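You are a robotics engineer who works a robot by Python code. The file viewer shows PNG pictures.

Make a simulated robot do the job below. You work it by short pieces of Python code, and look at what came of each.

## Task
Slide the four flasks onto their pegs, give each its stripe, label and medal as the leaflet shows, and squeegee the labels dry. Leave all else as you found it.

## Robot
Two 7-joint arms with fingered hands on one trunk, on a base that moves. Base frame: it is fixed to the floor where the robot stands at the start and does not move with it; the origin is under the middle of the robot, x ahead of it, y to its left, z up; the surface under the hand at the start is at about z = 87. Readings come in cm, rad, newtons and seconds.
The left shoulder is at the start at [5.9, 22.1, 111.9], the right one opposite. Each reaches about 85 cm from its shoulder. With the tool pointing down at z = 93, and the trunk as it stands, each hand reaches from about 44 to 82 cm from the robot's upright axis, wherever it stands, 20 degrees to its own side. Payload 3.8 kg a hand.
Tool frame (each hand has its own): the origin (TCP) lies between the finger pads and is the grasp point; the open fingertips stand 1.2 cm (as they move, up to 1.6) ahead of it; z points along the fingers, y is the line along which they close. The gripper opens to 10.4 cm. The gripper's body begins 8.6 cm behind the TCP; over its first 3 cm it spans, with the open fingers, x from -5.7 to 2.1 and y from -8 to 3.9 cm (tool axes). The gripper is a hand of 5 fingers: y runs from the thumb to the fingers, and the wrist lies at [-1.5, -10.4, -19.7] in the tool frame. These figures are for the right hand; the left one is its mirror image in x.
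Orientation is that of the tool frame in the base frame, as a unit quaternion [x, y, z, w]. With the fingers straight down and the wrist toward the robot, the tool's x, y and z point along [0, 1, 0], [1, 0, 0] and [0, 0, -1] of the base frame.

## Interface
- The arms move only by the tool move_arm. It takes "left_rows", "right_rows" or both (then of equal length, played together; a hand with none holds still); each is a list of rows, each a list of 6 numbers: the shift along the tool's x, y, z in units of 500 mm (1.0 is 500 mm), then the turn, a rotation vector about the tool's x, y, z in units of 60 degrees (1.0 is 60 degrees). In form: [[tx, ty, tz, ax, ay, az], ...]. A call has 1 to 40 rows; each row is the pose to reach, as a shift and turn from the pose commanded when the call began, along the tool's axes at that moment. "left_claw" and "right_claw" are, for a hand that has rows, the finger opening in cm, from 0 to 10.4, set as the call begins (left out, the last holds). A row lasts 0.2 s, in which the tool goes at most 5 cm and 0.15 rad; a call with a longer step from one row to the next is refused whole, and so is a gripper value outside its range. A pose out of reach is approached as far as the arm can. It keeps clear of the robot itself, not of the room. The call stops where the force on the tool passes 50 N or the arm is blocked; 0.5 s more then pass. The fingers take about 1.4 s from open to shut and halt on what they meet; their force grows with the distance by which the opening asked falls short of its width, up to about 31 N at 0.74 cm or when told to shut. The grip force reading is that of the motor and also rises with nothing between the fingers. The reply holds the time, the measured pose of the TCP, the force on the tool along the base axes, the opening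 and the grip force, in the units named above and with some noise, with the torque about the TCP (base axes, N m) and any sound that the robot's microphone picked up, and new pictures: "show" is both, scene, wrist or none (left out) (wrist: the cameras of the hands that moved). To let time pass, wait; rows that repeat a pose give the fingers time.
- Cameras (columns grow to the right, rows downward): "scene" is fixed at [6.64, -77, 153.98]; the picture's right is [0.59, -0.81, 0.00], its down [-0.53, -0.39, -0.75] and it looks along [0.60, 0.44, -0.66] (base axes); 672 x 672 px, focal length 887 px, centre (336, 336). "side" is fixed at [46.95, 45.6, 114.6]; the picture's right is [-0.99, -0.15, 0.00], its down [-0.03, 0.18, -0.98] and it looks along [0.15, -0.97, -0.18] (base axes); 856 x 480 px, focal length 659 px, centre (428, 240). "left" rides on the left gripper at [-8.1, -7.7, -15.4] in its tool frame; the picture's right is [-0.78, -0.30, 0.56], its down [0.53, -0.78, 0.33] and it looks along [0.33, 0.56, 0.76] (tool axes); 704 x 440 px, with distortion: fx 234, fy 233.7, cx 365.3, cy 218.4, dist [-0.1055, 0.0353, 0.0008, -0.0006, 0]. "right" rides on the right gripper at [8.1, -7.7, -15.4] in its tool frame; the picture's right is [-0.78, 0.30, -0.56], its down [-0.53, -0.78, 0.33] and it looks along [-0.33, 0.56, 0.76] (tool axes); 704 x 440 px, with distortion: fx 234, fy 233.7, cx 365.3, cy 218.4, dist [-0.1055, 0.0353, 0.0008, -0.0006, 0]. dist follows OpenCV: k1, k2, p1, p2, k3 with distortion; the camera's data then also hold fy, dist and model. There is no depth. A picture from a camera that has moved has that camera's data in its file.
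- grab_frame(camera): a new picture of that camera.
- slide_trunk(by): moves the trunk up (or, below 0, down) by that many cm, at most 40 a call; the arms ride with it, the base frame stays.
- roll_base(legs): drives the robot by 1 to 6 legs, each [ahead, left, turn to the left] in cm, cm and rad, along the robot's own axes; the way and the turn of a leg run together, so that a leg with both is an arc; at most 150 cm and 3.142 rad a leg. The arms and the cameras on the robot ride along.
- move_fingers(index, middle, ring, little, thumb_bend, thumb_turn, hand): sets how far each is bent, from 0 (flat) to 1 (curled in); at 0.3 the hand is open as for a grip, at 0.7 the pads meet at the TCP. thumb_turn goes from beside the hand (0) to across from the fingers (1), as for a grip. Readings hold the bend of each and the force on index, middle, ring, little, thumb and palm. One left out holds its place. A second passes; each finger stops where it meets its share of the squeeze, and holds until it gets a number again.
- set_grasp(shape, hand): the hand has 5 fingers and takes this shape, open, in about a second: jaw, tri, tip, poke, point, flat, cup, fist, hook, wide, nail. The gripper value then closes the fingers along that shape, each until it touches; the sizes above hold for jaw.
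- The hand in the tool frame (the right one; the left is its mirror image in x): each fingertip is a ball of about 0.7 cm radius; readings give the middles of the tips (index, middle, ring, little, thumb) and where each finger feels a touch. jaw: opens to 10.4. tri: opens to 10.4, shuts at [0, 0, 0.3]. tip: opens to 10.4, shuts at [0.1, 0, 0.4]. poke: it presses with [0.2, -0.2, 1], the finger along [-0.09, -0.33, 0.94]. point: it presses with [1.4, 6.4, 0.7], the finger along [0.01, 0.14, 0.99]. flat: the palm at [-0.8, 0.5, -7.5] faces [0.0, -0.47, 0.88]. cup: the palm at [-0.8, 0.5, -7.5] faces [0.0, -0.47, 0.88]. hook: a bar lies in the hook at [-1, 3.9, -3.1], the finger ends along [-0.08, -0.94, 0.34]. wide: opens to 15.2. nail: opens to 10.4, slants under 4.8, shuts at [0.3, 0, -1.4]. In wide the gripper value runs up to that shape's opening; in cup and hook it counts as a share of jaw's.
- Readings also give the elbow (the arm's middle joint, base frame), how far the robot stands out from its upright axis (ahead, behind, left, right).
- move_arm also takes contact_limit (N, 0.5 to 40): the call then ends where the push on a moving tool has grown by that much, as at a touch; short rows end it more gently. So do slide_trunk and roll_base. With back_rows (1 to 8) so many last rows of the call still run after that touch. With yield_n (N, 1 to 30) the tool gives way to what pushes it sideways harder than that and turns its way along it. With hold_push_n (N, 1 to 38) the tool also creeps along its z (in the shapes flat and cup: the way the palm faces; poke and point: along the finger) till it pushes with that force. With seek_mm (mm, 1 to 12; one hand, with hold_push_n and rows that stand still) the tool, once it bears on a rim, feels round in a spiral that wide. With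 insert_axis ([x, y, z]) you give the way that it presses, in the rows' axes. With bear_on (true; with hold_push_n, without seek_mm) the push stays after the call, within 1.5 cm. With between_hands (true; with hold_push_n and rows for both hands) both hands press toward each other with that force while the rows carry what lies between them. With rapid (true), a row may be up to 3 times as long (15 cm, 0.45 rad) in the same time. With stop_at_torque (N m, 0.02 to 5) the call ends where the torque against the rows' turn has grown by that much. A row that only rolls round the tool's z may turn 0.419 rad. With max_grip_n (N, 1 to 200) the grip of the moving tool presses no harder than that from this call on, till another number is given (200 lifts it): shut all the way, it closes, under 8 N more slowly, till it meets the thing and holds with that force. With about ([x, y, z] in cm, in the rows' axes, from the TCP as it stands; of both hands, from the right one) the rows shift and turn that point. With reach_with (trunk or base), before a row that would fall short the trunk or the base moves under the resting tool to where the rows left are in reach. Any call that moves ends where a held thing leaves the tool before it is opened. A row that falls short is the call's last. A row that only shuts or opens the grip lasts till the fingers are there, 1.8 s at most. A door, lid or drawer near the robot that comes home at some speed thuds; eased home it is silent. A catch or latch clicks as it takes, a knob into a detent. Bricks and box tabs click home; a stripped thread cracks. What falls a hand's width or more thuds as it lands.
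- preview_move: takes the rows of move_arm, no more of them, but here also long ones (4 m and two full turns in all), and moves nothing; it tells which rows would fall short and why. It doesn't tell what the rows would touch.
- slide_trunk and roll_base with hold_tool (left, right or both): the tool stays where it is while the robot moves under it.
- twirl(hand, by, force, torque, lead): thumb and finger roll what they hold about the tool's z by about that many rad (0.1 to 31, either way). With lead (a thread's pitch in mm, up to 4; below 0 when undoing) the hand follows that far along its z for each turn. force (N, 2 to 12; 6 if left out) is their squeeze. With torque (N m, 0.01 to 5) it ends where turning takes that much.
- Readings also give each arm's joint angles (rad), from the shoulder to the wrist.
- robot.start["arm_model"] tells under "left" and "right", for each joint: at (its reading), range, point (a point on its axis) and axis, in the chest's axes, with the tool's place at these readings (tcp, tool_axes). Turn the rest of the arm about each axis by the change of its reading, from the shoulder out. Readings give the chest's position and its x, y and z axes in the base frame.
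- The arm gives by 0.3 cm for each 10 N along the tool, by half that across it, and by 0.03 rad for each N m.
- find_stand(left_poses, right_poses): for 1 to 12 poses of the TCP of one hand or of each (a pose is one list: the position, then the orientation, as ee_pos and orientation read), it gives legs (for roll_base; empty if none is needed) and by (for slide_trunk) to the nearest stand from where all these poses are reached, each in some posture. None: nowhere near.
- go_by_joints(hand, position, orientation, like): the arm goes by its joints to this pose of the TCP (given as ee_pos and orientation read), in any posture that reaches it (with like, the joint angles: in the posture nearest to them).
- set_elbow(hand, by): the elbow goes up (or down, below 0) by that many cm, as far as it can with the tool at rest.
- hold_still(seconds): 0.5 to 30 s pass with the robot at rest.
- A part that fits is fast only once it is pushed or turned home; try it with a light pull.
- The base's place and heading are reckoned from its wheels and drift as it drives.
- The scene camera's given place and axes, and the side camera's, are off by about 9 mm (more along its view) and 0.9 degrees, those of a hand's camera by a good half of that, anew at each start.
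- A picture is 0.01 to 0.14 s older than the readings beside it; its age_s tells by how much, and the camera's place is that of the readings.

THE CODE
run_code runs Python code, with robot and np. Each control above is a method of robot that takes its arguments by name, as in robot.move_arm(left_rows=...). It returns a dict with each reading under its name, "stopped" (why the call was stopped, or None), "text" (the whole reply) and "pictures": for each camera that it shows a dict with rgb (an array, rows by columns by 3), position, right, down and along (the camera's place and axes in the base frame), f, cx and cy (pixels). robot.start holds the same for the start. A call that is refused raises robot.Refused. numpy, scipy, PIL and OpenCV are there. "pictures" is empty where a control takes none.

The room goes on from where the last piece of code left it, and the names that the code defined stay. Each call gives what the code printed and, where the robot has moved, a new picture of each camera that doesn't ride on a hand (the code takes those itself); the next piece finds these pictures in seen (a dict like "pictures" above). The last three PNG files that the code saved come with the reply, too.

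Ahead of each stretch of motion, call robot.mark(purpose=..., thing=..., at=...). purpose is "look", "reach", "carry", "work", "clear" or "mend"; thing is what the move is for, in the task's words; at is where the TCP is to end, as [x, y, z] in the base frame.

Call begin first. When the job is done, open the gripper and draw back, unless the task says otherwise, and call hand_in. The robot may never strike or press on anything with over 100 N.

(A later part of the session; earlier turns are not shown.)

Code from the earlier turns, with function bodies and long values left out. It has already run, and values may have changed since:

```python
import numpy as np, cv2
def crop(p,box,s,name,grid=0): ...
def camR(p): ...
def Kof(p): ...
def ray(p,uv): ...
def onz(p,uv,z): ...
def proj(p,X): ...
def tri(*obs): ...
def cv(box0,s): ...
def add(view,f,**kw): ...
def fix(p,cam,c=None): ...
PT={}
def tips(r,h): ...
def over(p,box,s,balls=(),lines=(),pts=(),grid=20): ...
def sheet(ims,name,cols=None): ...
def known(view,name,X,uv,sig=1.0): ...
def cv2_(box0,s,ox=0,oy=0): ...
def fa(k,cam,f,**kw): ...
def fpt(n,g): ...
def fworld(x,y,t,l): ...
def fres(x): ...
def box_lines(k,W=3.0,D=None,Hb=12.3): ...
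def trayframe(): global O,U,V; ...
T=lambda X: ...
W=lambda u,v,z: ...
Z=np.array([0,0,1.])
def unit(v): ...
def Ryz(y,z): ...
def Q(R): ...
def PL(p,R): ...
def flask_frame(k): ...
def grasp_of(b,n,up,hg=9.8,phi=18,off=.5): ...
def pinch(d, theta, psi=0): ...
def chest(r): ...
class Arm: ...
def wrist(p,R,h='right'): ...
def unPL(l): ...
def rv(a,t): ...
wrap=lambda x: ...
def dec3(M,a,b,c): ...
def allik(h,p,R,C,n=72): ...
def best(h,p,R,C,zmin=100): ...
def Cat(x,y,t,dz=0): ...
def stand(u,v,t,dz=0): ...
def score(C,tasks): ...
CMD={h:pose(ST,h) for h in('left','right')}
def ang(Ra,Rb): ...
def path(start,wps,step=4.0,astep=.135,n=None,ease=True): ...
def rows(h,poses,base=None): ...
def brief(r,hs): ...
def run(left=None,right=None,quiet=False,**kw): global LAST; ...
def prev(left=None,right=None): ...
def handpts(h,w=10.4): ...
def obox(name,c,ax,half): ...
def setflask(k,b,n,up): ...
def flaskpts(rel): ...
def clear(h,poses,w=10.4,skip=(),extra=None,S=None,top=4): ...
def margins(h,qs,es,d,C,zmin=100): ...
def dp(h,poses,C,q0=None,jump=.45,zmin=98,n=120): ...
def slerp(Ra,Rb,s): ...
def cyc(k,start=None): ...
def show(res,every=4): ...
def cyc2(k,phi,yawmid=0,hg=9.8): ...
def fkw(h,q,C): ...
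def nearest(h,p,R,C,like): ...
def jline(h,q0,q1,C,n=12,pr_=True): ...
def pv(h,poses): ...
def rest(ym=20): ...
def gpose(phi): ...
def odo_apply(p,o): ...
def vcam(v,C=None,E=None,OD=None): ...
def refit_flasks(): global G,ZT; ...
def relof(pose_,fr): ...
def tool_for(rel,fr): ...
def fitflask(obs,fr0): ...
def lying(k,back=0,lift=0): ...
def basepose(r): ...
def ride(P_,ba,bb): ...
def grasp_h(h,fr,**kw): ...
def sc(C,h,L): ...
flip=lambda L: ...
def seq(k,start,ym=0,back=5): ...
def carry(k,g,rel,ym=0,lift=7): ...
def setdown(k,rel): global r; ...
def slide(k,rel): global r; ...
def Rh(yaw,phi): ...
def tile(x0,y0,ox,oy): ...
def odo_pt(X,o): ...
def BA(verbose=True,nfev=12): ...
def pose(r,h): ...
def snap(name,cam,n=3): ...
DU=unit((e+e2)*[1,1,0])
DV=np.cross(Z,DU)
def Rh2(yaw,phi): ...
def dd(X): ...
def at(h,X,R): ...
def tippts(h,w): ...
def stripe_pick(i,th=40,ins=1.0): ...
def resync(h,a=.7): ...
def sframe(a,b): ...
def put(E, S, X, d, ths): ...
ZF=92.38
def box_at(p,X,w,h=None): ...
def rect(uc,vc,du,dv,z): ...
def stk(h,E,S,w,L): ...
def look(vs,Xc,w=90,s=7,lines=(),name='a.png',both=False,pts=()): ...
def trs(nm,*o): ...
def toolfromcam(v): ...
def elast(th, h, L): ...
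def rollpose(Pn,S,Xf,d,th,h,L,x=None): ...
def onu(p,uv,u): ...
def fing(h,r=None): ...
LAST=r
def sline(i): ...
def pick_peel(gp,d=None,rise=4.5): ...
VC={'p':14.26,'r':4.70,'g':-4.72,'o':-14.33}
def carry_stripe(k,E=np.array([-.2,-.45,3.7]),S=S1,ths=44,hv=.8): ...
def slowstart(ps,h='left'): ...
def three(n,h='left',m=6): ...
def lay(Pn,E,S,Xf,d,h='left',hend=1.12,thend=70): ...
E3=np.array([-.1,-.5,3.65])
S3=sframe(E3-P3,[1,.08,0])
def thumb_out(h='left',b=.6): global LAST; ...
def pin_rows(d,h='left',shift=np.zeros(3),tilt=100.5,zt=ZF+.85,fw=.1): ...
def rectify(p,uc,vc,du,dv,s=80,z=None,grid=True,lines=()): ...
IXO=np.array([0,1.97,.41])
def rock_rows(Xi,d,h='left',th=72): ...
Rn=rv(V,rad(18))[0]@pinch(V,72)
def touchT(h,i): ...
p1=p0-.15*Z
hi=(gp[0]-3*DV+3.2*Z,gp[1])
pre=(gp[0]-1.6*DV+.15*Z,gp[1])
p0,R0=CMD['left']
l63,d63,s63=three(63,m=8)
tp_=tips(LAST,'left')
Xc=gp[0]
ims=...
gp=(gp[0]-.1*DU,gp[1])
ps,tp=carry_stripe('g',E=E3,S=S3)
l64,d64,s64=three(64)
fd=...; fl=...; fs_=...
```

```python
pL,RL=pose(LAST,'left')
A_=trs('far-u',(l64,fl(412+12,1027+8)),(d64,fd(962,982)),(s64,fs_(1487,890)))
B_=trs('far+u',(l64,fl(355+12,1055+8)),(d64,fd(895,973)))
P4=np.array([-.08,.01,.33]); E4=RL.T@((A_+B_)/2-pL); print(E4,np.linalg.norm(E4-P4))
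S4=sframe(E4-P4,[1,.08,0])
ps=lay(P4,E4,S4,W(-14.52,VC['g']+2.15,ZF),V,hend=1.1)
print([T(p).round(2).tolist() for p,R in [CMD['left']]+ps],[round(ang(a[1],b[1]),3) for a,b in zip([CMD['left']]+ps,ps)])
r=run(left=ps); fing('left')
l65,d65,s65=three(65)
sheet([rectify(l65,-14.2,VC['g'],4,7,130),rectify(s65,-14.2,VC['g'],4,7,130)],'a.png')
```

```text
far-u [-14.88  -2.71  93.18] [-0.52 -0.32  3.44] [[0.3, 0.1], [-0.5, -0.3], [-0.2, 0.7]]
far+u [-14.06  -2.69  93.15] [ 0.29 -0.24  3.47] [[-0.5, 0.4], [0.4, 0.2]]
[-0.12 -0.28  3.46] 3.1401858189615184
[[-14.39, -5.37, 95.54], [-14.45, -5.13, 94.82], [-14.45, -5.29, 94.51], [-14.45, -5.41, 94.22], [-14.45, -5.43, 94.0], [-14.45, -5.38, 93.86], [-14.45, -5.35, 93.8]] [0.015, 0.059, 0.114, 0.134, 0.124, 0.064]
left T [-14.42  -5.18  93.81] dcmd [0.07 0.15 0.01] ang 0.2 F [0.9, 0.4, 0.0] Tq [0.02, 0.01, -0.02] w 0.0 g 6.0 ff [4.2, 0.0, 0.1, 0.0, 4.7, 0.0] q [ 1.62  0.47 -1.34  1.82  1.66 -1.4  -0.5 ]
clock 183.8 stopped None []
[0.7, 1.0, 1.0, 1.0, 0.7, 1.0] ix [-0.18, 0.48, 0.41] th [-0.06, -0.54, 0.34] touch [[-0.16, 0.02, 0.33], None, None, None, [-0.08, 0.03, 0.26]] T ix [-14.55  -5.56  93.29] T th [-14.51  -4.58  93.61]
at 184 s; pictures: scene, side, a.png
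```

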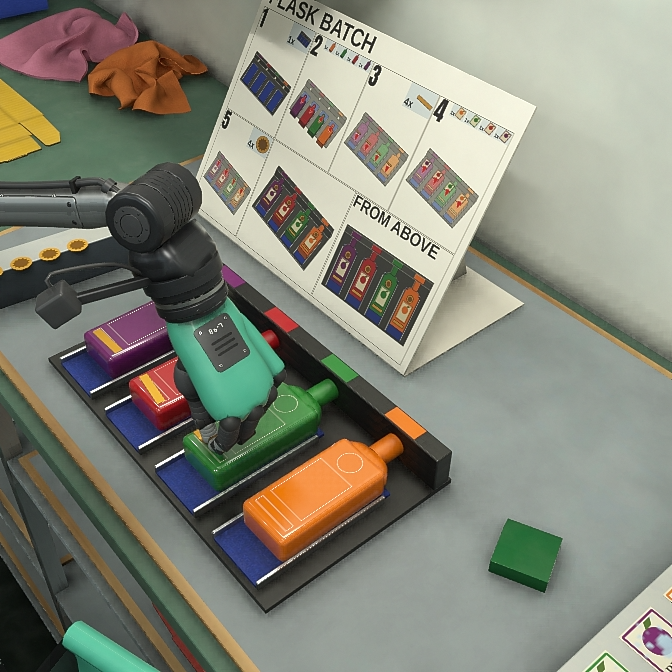

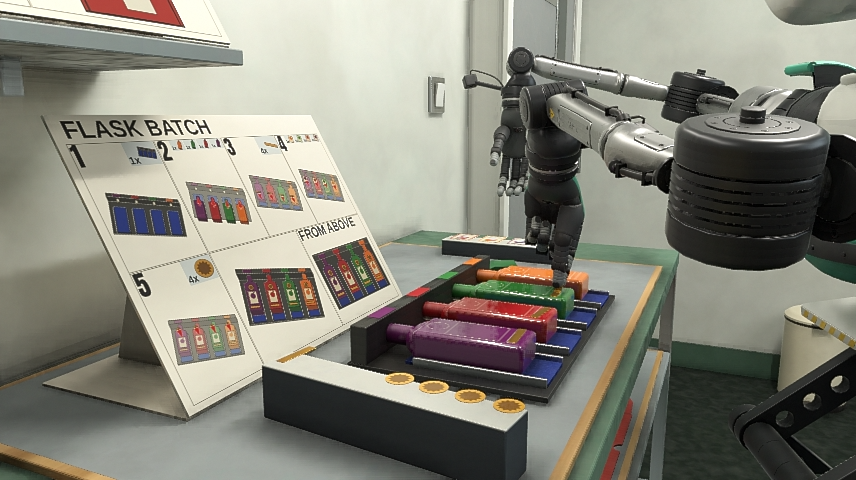

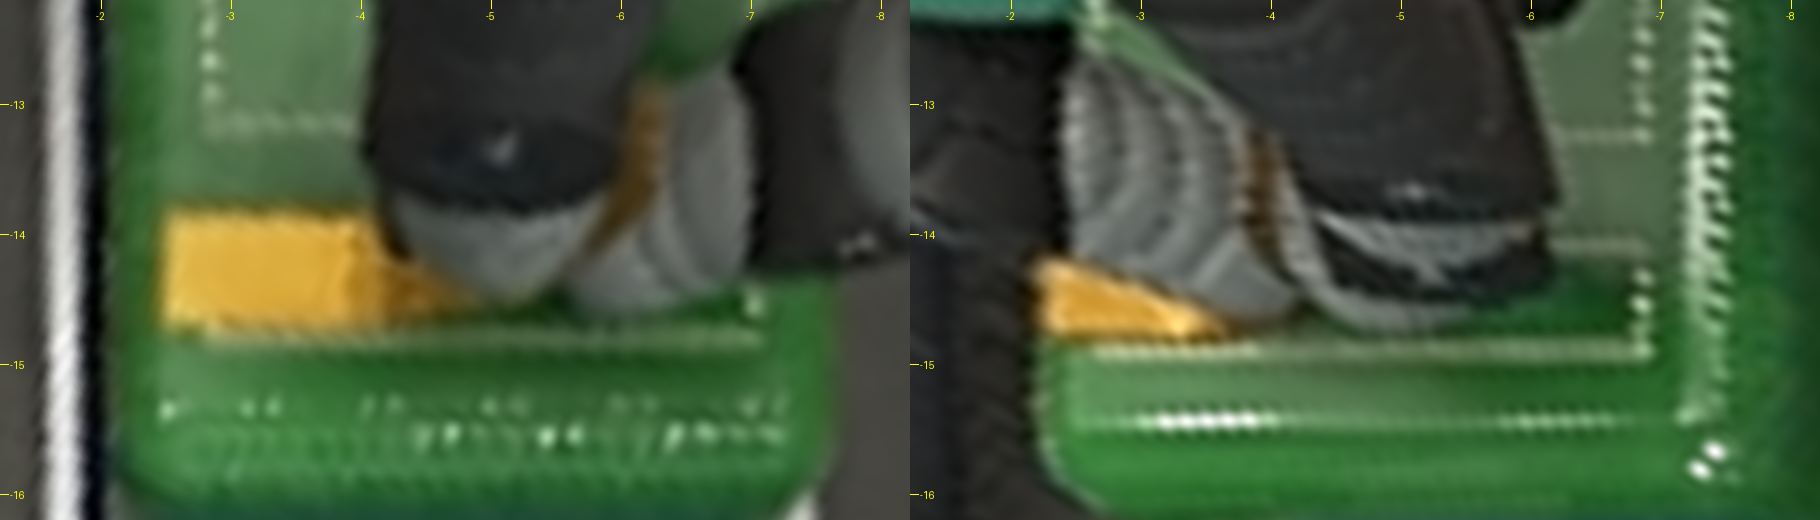

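```python
robot.mark(purpose='work',thing='press the stripe onto the green flask',at=list(map(float,CMD['left'][0])))
thumb_out()
l66=snap('l66','left',4)
ps=pin_rows(V,shift=-.1*U-.3*V,zt=ZF+1.0); r=run(left=ps); fing('left')
l67,d67,s67=three(67)
sheet([rectify(l66,-14.2,VC['g'],4,7,88),rectify(l67,-14.2,VC['g'],4,7,88),rectify(s67,-14.2,VC['g'],4,7,88)],'a.png')
```

```text
[0.7, 1.0, 1.0, 1.0, 0.65, 1.0] ix [-0.18, 0.48, 0.41] th [0.15, -1.8, 0.41] touch [[-0.02, 0.04, 0.05], None, None, None, None] T ix [-14.53  -5.58  93.3 ] T th [-14.39  -3.36  93.88]
dz 0.52 index [-14.68  -5.92  93.8 ] thumb [-14.53  -3.66  93.38]
left T [-14.41  -5.09  94.18] dcmd [0.2  0.23 0.07] ang 0.36 F [0.9, 0.2, 0.4] Tq [-0.03, -0.01, 0.01] w 0.93 g 0.1 ff [0.9, 0.0, 0.0, 0.0, 0.0, 0.0] q [ 1.4   0.66 -1.18  1.85  1.9  -1.18 -0.76]
clock 186.4 stopped None []
[0.7, 1.0, 1.0, 1.0, 0.63, 1.0] ix [-0.18, 0.48, 0.41] th [0.05, -1.89, 0.3] touch [[-0.12, 0.11, -0.13], None, None, None, None] T ix [-14.55  -5.65  93.87] T th [-14.51  -3.29  93.53]
at 186 s; pictures: scene, side, a.png
```

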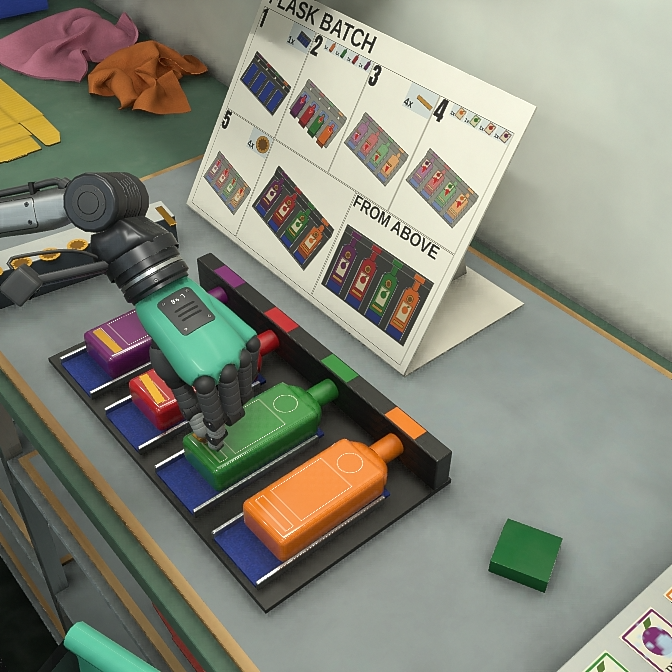

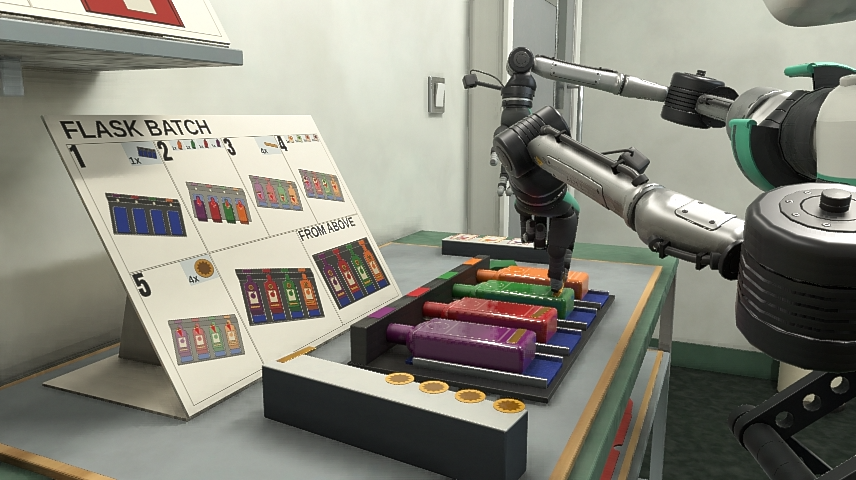

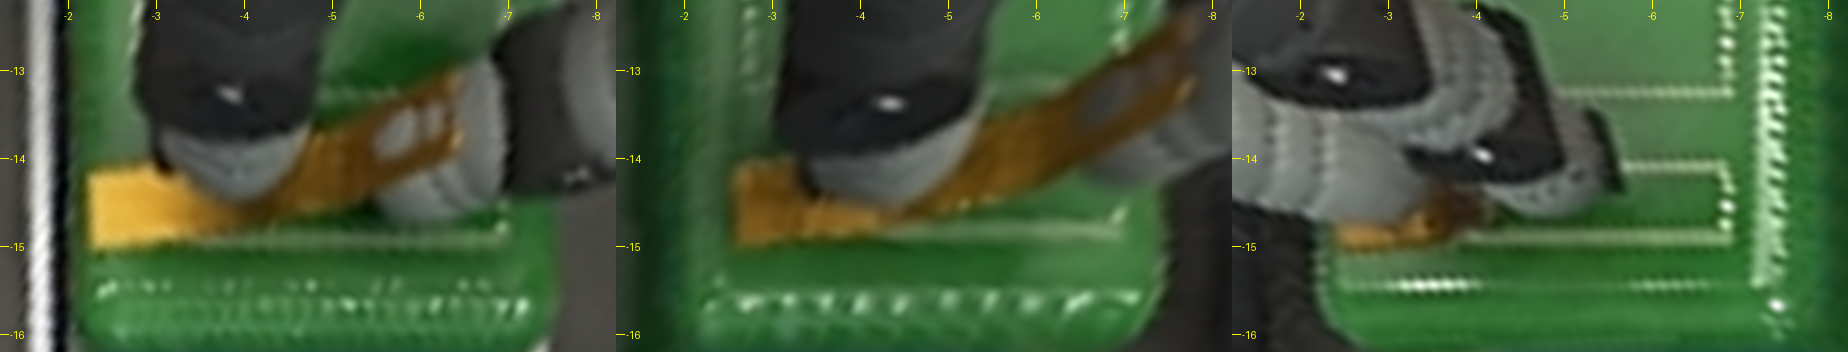

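```python
p0,R0=CMD['left']; p1=p0+.08*U-.12*V
r=run(left=[(p1-.1*Z,R0),(p1-.32*Z,R0)]); fing('left'); print(touchT('left',4),touchT('left',0))
l68,d68,s68=three(68)
sheet([rectify(l68,-14.2,VC['g'],4,7,130),rectify(s68,-14.2,VC['g'],4,7,130)],'a.png')
```

```text
left T [-14.36  -5.34  93.98] dcmd [0.14 0.11 0.19] ang 0.21 F [0.4, 0.4, 3.8] Tq [0.08, -0.01, -0.04] w 0.93 g 2.2 ff [0.8, 0.0, 0.0, 0.0, 4.3, 0.0] q [ 1.4   0.65 -1.18  1.84  1.89 -1.17 -0.76]
clock 187.3 stopped None []
[0.7, 1.0, 1.0, 1.0, 0.65, 1.0] ix [-0.18, 0.48, 0.41] th [0.05, -1.89, 0.3] touch [[-0.24, 0.16, -0.21], None, None, None, [-0.21, -2.15, 1.2]] T ix [-14.49  -5.9   93.66] T th [-14.45  -3.54  93.34]
[-14.72  -3.47  92.41] [-14.59  -5.48  94.21]
at 187 s; pictures: scene, side, a.png
```

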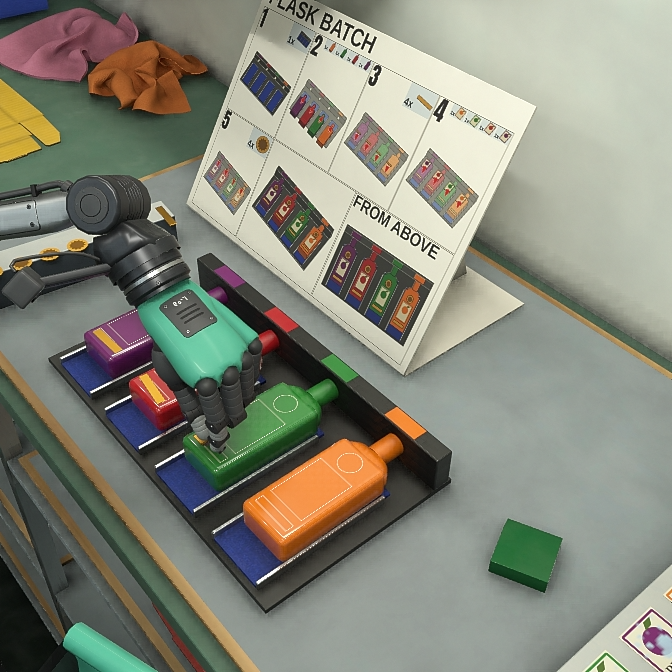

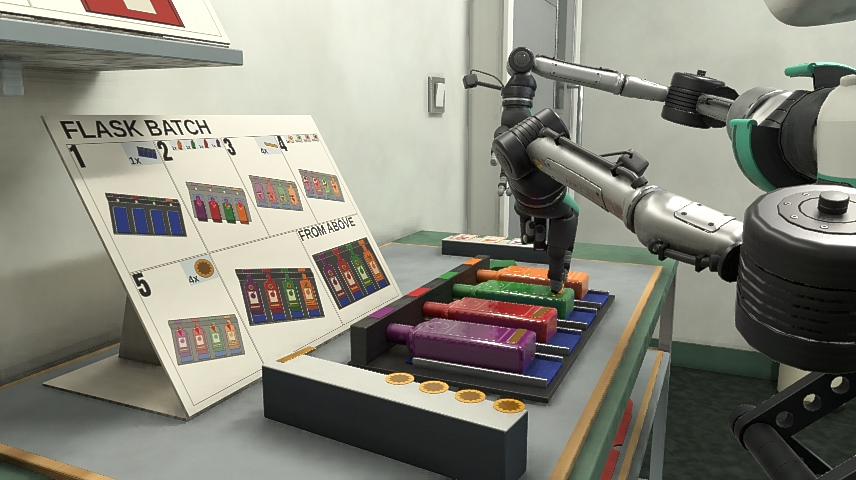

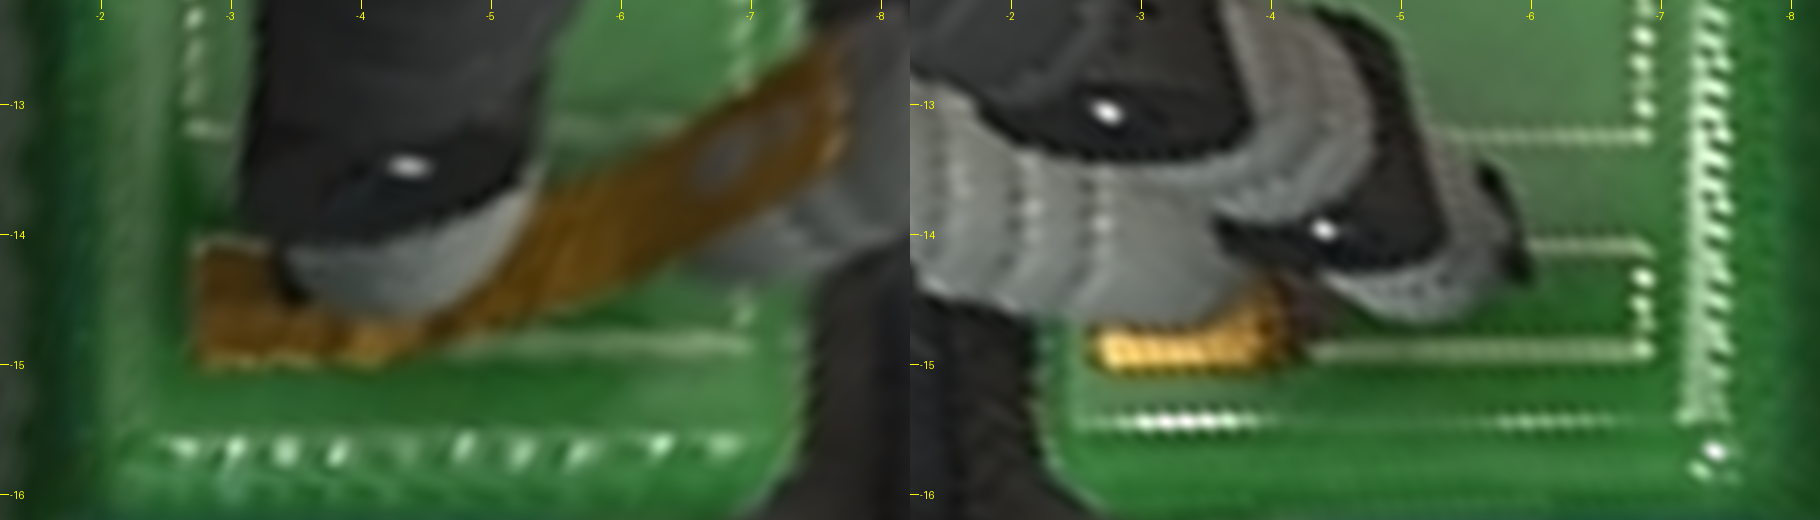

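```python
r=robot.move_fingers(index=.55,hand='left'); LAST=r; fing('left')
l69,d69,s69=three(69)
sheet([rectify(l69,-14.2,VC['g'],4,7,130),rectify(s69,-14.2,VC['g'],4,7,130)],'a.png')
```

```text
[0.67, 1.0, 1.0, 1.0, 0.64, 1.0] ix [-0.15, 1.05, 0.34] th [-0.19, -1.77, 0.23] touch [None, None, None, None, [-0.59, -2.08, 1.21]] T ix [-14.4   -6.44  93.81] T th [-14.66  -3.66  93.39]
at 190 s; pictures: scene, side, a.png
```

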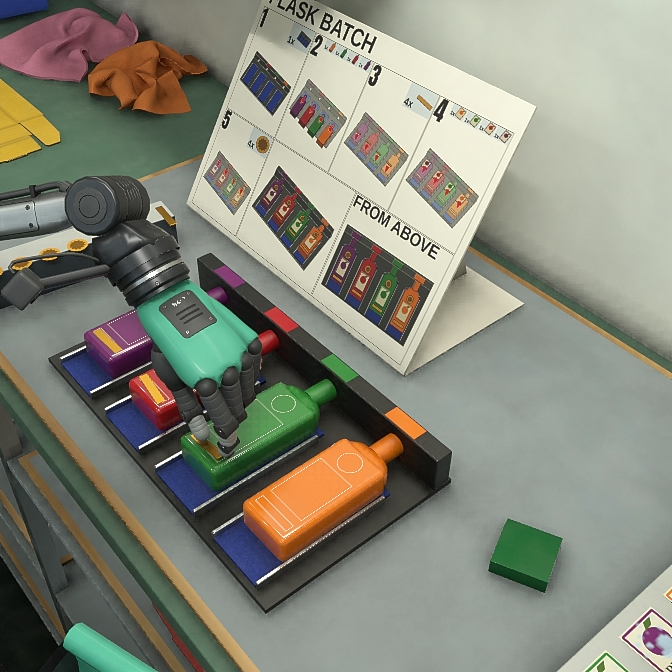

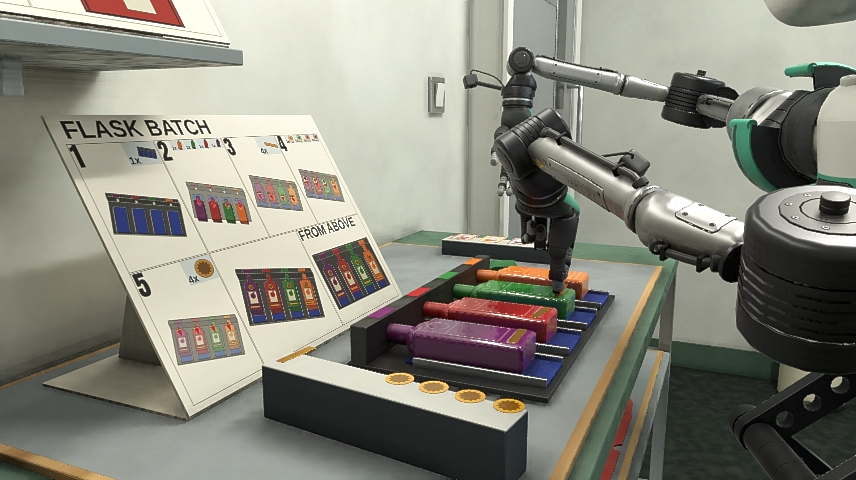

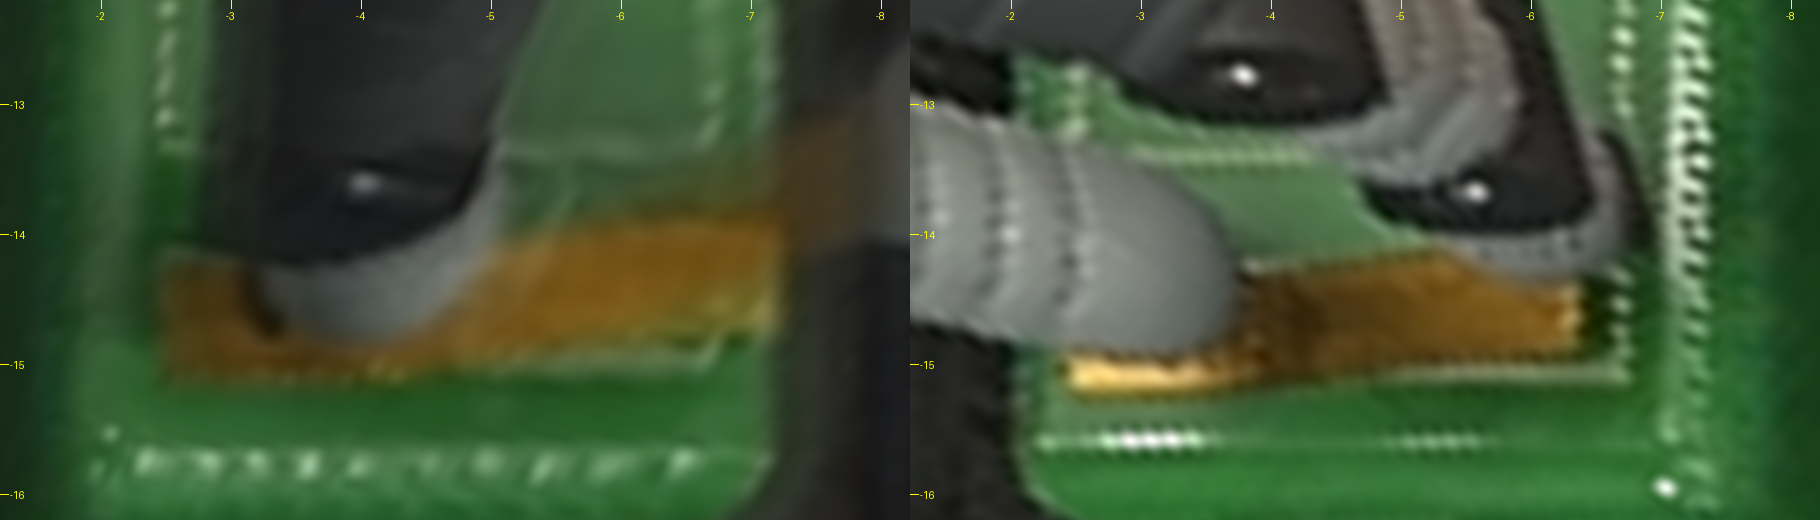

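```python
p0,R0=CMD['left']
Rp=pinch(V,72); tgt=(W(-14.5,VC['g']+.45,ZF+1.25)-Rp@IXO,Rp)
ps=path(CMD['left'],[(p0+.9*Z,slerp(R0,Rp,.1)),((p0+tgt[0])/2+.75*Z,slerp(R0,Rp,.6)),tgt],step=1.5,astep=.135)
r=run(left=ps[:2],quiet=True); r=run(left=ps[2:],left_claw=2.4,max_grip_n=12); fing('left')
l70,d70,s70=three(70)
sheet([rectify(l70,-14.2,VC['g'],4,7,130),rectify(s70,-14.2,VC['g'],4,7,130)],'a.png')
```

```text
left T [-14.38  -2.37  94.71] dcmd [0.16 0.11 0.08] ang 0.36 F [0.4, 0.8, -0.2] Tq [-0.02, -0.01, 0.0] w 2.21 g 0.1 ff [0.1, 0.0, 0.1, 0.0, 0.0, 0.0] q [ 1.65  0.48 -1.33  1.77  1.71 -1.5  -0.61]
clock 192.0 stopped None []
[0.71, 0.95, 0.97, 0.98, 0.65, 1.0] ix [-0.22, 0.94, 0.06] th [-0.14, -0.72, -0.02] touch None T ix [-14.59  -3.25  94.36] T th [-14.52  -1.7   94.95]
at 192 s; pictures: scene, side, a.png
```

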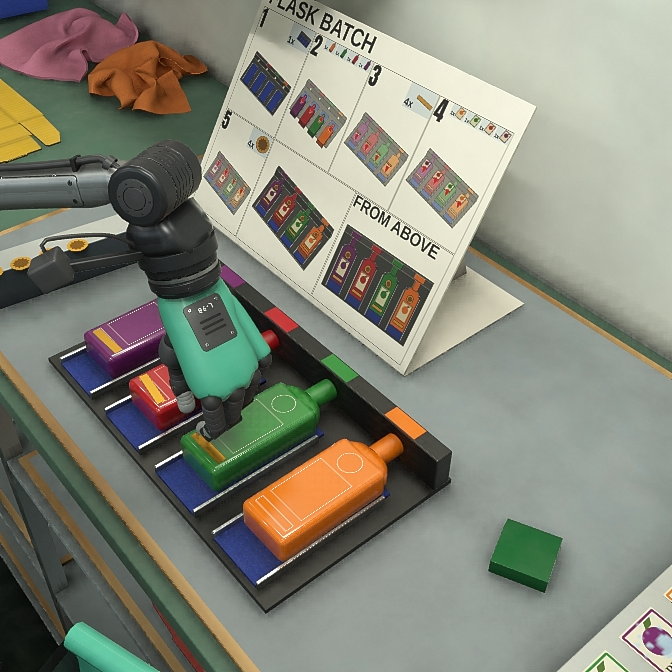

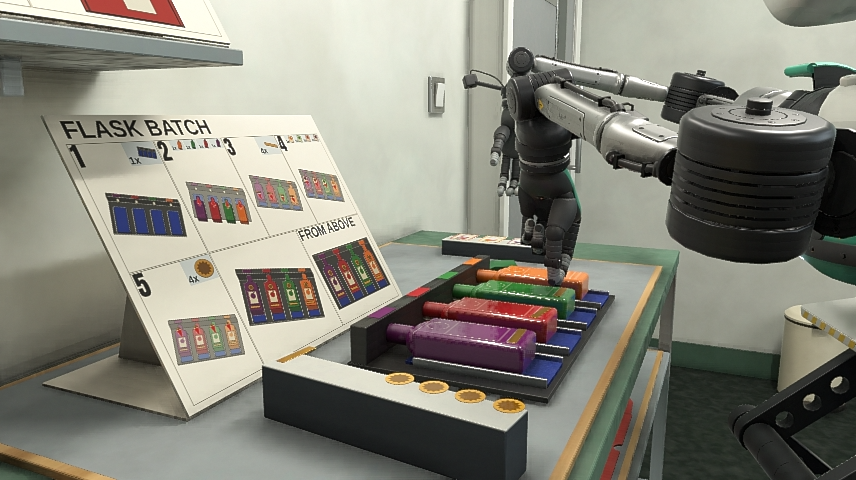

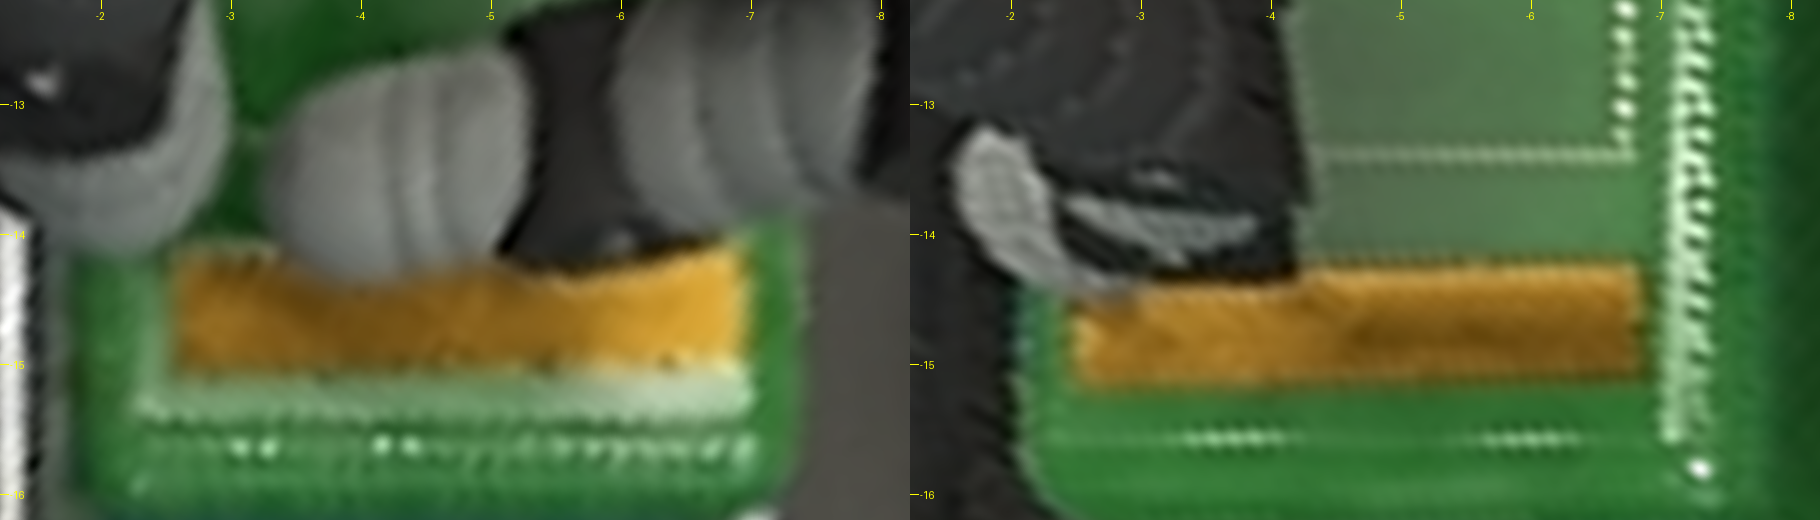

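```python
r=robot.hold_still(seconds=.5); LAST=r; brief(r,['left']); fing('left'); print(r['left_shape'])
```

```text
left T [-14.37  -2.4   94.71] dcmd [0.16 0.08 0.08] ang 0.45 F [-0.1, -1.5, -0.1] Tq [0.02, -0.02, 0.04] w 2.26 g 0.1 ff [0.0, 0.0, 0.0, 0.0, 0.0, 0.1] q [ 1.65  0.48 -1.33  1.77  1.71 -1.5  -0.61]
clock 192.5 stopped None []
[0.6, 0.93, 0.95, 0.96, 0.62, 1.0] ix [-0.02, 1.94, 0.34] th [0.01, -1.94, 0.24] touch None T ix [-14.38  -4.15  93.79] T th [-14.36  -0.48  95.08]
tip
at 192 s; pictures: scene, side
```

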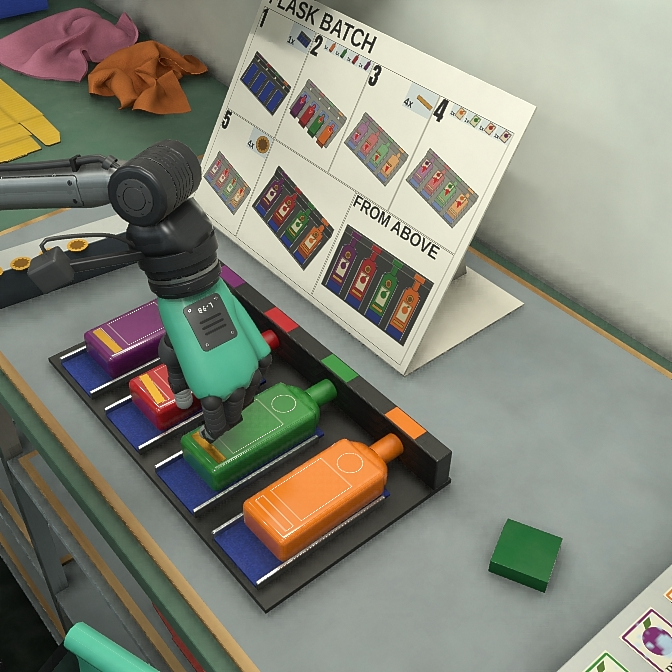

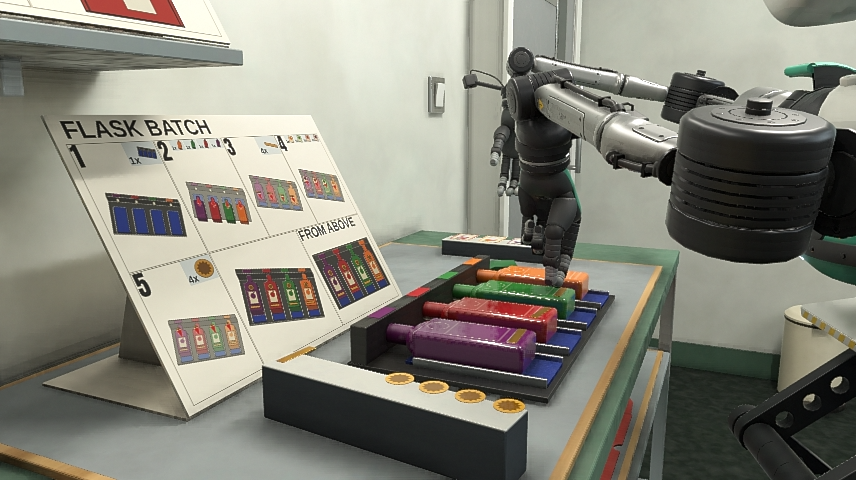

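```python
p0,R0=CMD['left']; p1=p0-.92*Z
robot.mark(purpose='work',thing='rub the stripe down on the green flask',at=list(map(float,p1-2.4*V)))
r=run(left=[(p0-.55*Z,R0),(p1-.1*V,R0),(p1-.9*V+.12*U,R0),(p1-1.7*V+.22*U,R0),(p1-2.4*V+.25*U,R0)]); fing('left'); print(touchT('left',0))
gp=stripe_pick(1,42,.95); gp=(gp[0]-.1*DU+.1*Z,gp[1]); hi=(gp[0]-2.6*DV+3.2*Z,gp[1]); pre=(gp[0]-1.4*DV+.15*Z,gp[1])
p0,R0=CMD['left']
ps=path(CMD['left'],[(p0+2.4*Z+.8*V+.3*U,slerp(R0,gp[1],.08)),(W(-4,17,98.3),slerp(R0,gp[1],.8)),hi,pre],step=4.2)
print(T(gp[0]),len(ps)); clear('left',ps+[gp],S=tippts('left',2.4)); print(pv('left',ps+[gp]))
```

```text
left T [-14.13  -4.77  93.94] dcmd [0.16 0.11 0.23] ang 0.21 F [-0.1, 2.4, 5.5] Tq [-0.05, 0.03, 0.01] w 2.36 g 0.1 ff [6.2, 0.1, 0.1, 0.1, 0.0, 0.0] q [ 1.66  0.41 -1.36  1.74  1.7  -1.48 -0.57]
clock 193.9 stopped None []
[0.64, 0.93, 0.95, 0.96, 0.61, 1.0] ix [-0.08, 1.5, 0.27] th [0.01, -1.94, 0.24] touch [[-0.32, 1.79, 1.2], None, None, None, None] T ix [-14.2   -6.12  93.22] T th [-14.12  -2.85  94.31]
[-14.44  -6.11  92.25]
[ 1.49 27.4  93.32] 11
clear left 12 rows [(0.03, 'wall', 10, (-0.5, 3.7, -4.7)), (0.91, 'disp', 11, (-0.0, -1.9, 0.3)), (1.77, 'fg', 0, (-0.0, 1.9, 0.4)), (2.94, 'table', 11, (-0.0, 1.9, 0.4))]
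every row is in reach
at 194 s; pictures: scene, side
```

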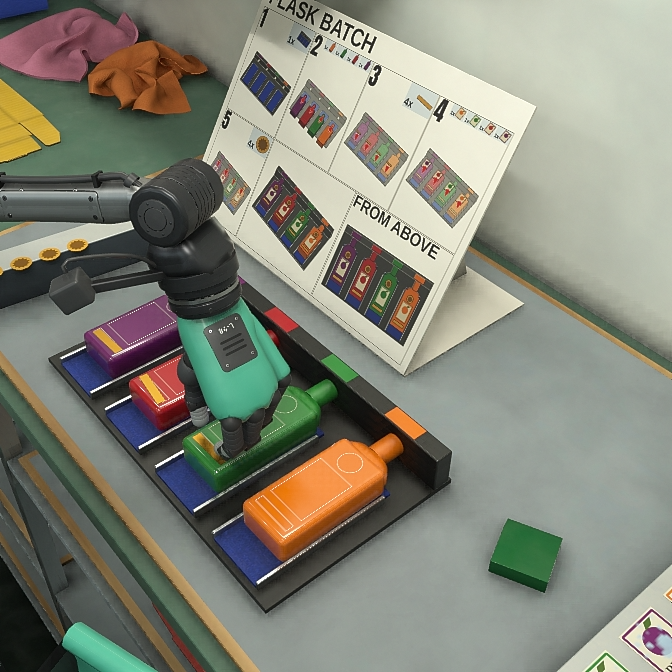

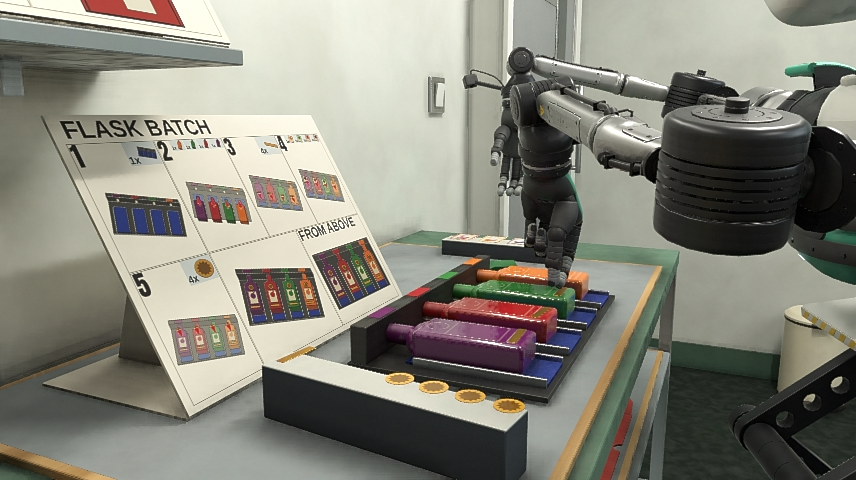

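```python
for th in (44,47,50):
    gp=stripe_pick(1,th,.95); gp=(gp[0]-.1*DU+.1*Z,gp[1]); hi=(gp[0]-2.2*DV+3.2*Z,gp[1]); pre=(gp[0]-1.15*DV+.35*Z,gp[1])
    ps=path(CMD['left'],[(p0+2.4*Z+.8*V+.3*U,slerp(R0,gp[1],.08)),(W(-4,17,98.5),slerp(R0,gp[1],.8)),hi,pre],step=4.2)
    print(th,T(gp[0]),len(ps)); clear('left',ps+[gp],S=tippts('left',2.4),top=6); print(pv('left',ps+[gp]))
    ix=pre[0]+pre[1]@IXO; print('index at pre',dd(ix),ix[2],'stripe tip',dd(PT['s1t']))
```

```text
44 [ 1.49 27.41 93.33] 11
clear left 12 rows [(0.53, 'wall', 10, (-0.5, 3.7, -4.7)), (0.87, 'disp', 11, (-0.0, -1.9, 0.3)), (1.78, 'fg', 0, (-0.0, 1.9, 0.4)), (2.98, 'table', 11, (-0.0, 1.9, 0.4)), (3.47, 'fr', 2, (-0.0, 1.9, 0.4)), (3.73, 'tray', 10, (-0.5, 3.7, -4.7))]
every row is in reach
index at pre -3.3366319885211997 91.97595400962827 stripe tip -1.7720384522988337
47 [ 1.5  27.43 93.34] 11
clear left 12 rows [(0.8, 'disp', 11, (-0.0, -1.9, 0.3)), (0.84, 'wall', 10, (-0.5, 3.7, -4.7)), (1.79, 'fg', 0, (-0.0, 1.9, 0.4)), (3.05, 'table', 11, (-0.0, 1.9, 0.4)), (3.51, 'fr', 2, (-0.0, 1.9, 0.4)), (3.93, 'tray', 10, (-0.2, 2.9, -1.9))]
every row is in reach
index at pre -3.4092952053094976 92.04914969366068 stripe tip -1.7720384522988337
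50 [ 1.5  27.44 93.36] 11
clear left 12 rows [(0.73, 'disp', 11, (-0.0, -1.9, 0.3)), (1.16, 'wall', 10, (-0.5, 3.7, -4.7)), (1.8, 'fg', 0, (-0.0, 1.9, 0.4)), (3.13, 'table', 11, (-0.0, 1.9, 0.4)), (3.54, 'fr', 2, (-0.0, 1.9, 0.4)), (4.01, 'fp', 6, (-0.0, 1.9, 0.4))]
every row is in reach
index at pre -3.4780280735678786 92.12604796448632 stripe tip -1.7720384522988337
at 194 s; pictures: scene, side
```

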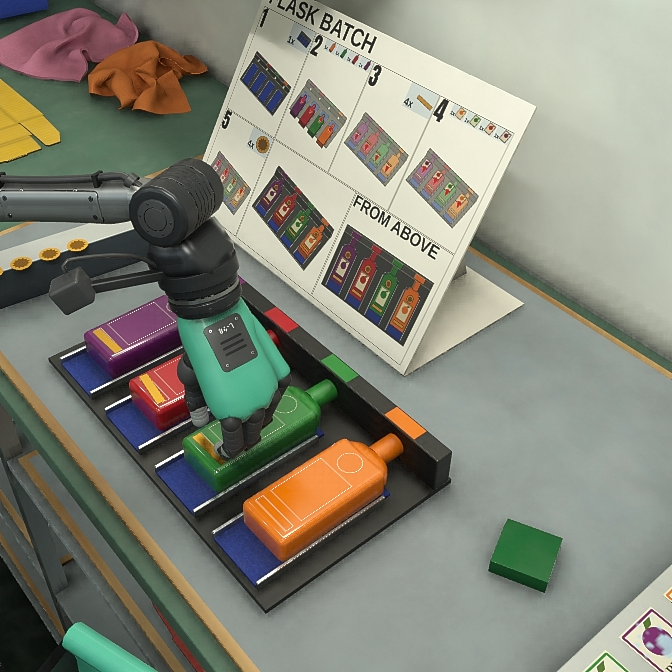

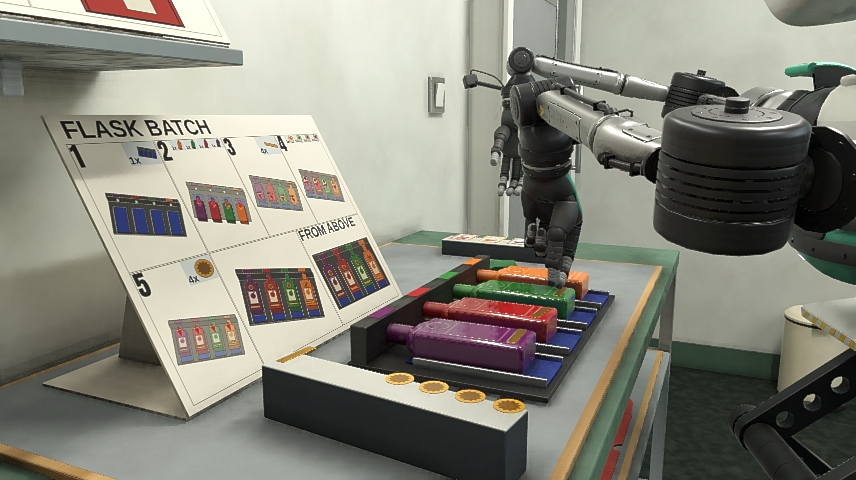

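```python
gp=stripe_pick(1,45,.9); gp=(gp[0]-.1*DU+.12*Z,gp[1]); hi=(gp[0]-1.8*DV+3.2*Z,gp[1]); pre=(gp[0]-.8*DV+.35*Z,gp[1])
ps=path(CMD['left'],[(p0+2.4*Z+.8*V+.3*U,slerp(R0,gp[1],.08)),(W(-4,17,98.5),slerp(R0,gp[1],.8)),hi,pre],step=4.0)
clear('left',ps+[gp],S=tippts('left',2.4),top=3)
robot.mark(purpose='reach',thing='stripe for the orange flask',at=list(map(float,gp[0])))
r=run(left=ps); fing('left')
l71,d71,s71=three(71,m=8)
tp_=tips(LAST,'left'); Xc=gp[0]
ims=[over(p,box_at(p,Xc,90),7,balls=[(tp_[0],.7),(tp_[4],.7)],lines=[sline(1)]) for p in (l71,d71)]+[rectify(s71,-12.2,VC['g'],7,7,88)]
sheet(ims,'a.png')
```

```text
clear left 13 rows [(0.82, 'wall', 11, (-0.5, 3.7, -4.7)), (0.86, 'disp', 12, (-0.0, -1.9, 0.3)), (1.62, 'fg', 0, (-0.0, 1.9, 0.4))]
left T [ 1.39 26.66 93.7 ] dcmd [ 0.02  0.08 -0.  ] ang 0.2 F [-0.3, 0.1, 0.0] Tq [-0.02, -0.01, -0.01] w 2.43 g 0.0 ff [0.0, 0.1, 0.0, 0.0, 0.1, 0.0] q [ 1.78  0.29 -1.53  0.73  1.42 -1.63 -1.58]
clock 196.9 stopped None []
[0.59, 0.93, 0.95, 0.96, 0.6, 1.0] ix [0.01, 2.01, 0.44] th [0.01, -1.94, 0.24] touch None T ix [ 1.26 25.55 91.97] T th [ 1.58 28.19 94.9 ]
at 197 s; pictures: scene, side, a.png
```

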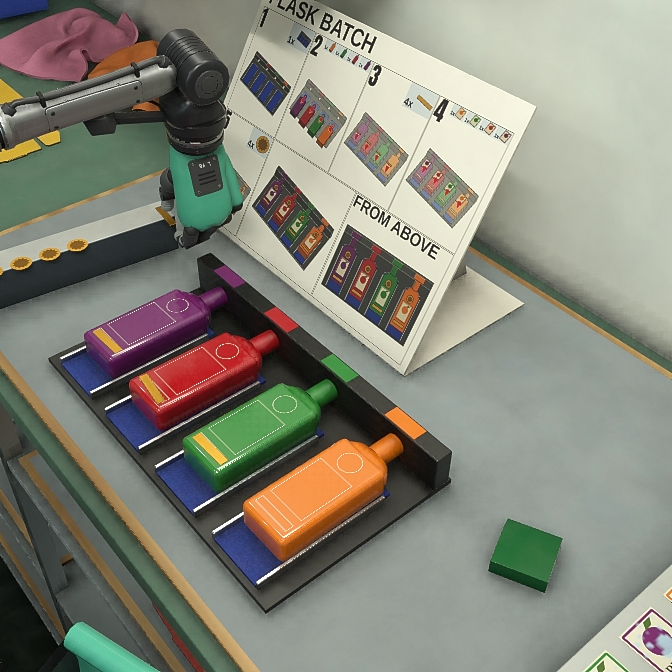

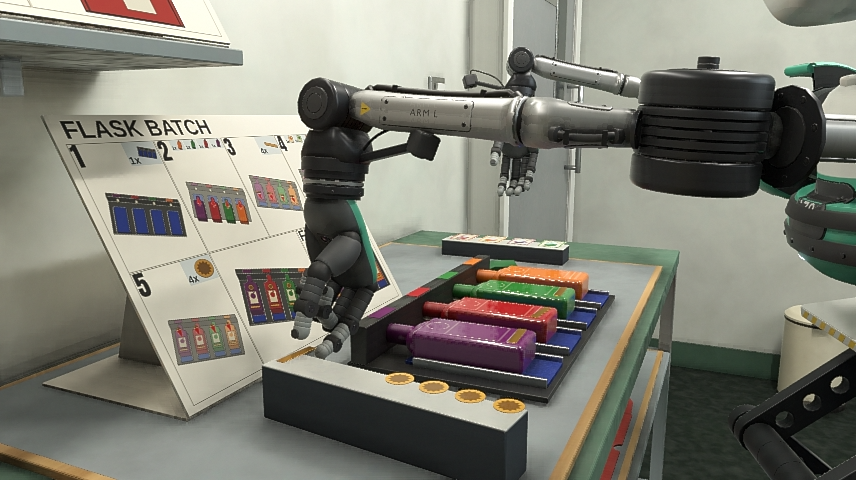

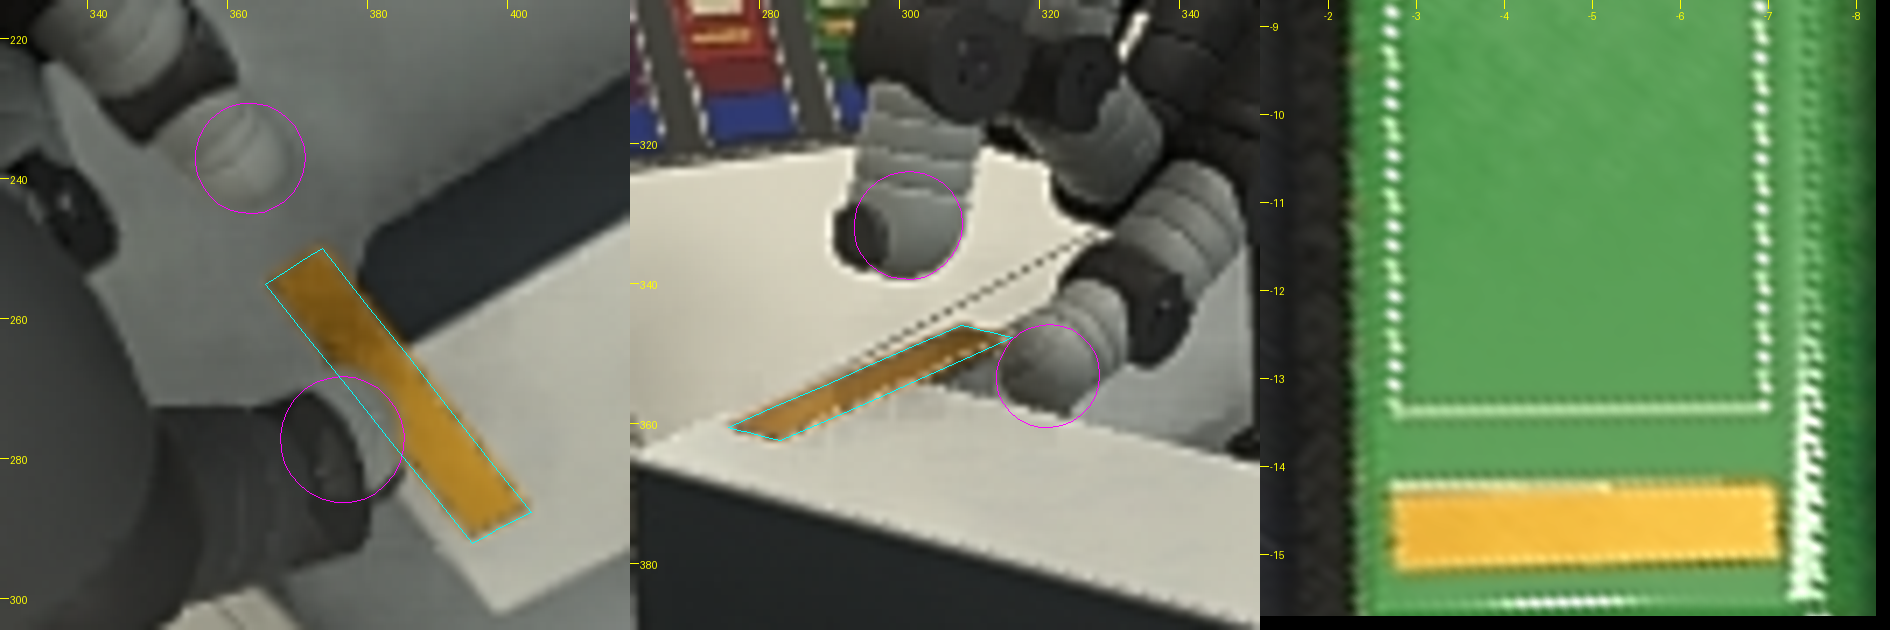

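```python
VC.update(o=-14.35,g=-4.84,r=4.87,p=14.1)
r=pick_peel(gp)
ps,tp=carry_stripe('o',E=np.array([-.12,-.35,3.55]),S=S4,ths=48)
ps=slowstart(ps)
lp=lay(P4,E4,S4,W(-14.52,VC['o']+2.1,ZF),V)
print(pv('left',ps+[lp[-1]]+[at('left',W(-14.5,VC['o']-.5,93.5),pinch(V,100))]))
```

```text
left T [ 1.48 27.37 93.41] dcmd [-0.    0.    0.06] ang 0.2 F [-0.1, 0.2, 0.9] Tq [-0.01, 0.0, -0.01] w 0.11 g 6.4 ff [1.7, 0.0, 0.0, 0.0, 4.5, 0.0] q [ 1.78  0.28 -1.53  0.71  1.42 -1.62 -1.6 ]
clock 199.1 stopped None []
[0.71, 0.95, 0.97, 0.98, 0.68, 1.0] ix [-0.16, 0.34, 0.29] th [-0.04, -0.9, 0.27] touch [[-0.14, -0.19, 0.27], None, None, None, [-0.12, -0.28, 0.3]] T ix [ 1.32 27.35 92.96] T th [ 1.55 28.2  93.85]
clear left 11 rows [(0.81, 'fo', 10, (-0.1, -0.4, 3.6)), (2.26, 'fg', 8, (-0.1, -0.4, 3.6)), (3.1, 'fr', 5, (-0.1, -0.4, 3.6)), (3.17, 'fp', 3, (-0.1, -0.4, 3.6))]
14 every row is in reach
every row is in reach
at 199 s; pictures: scene, side
```

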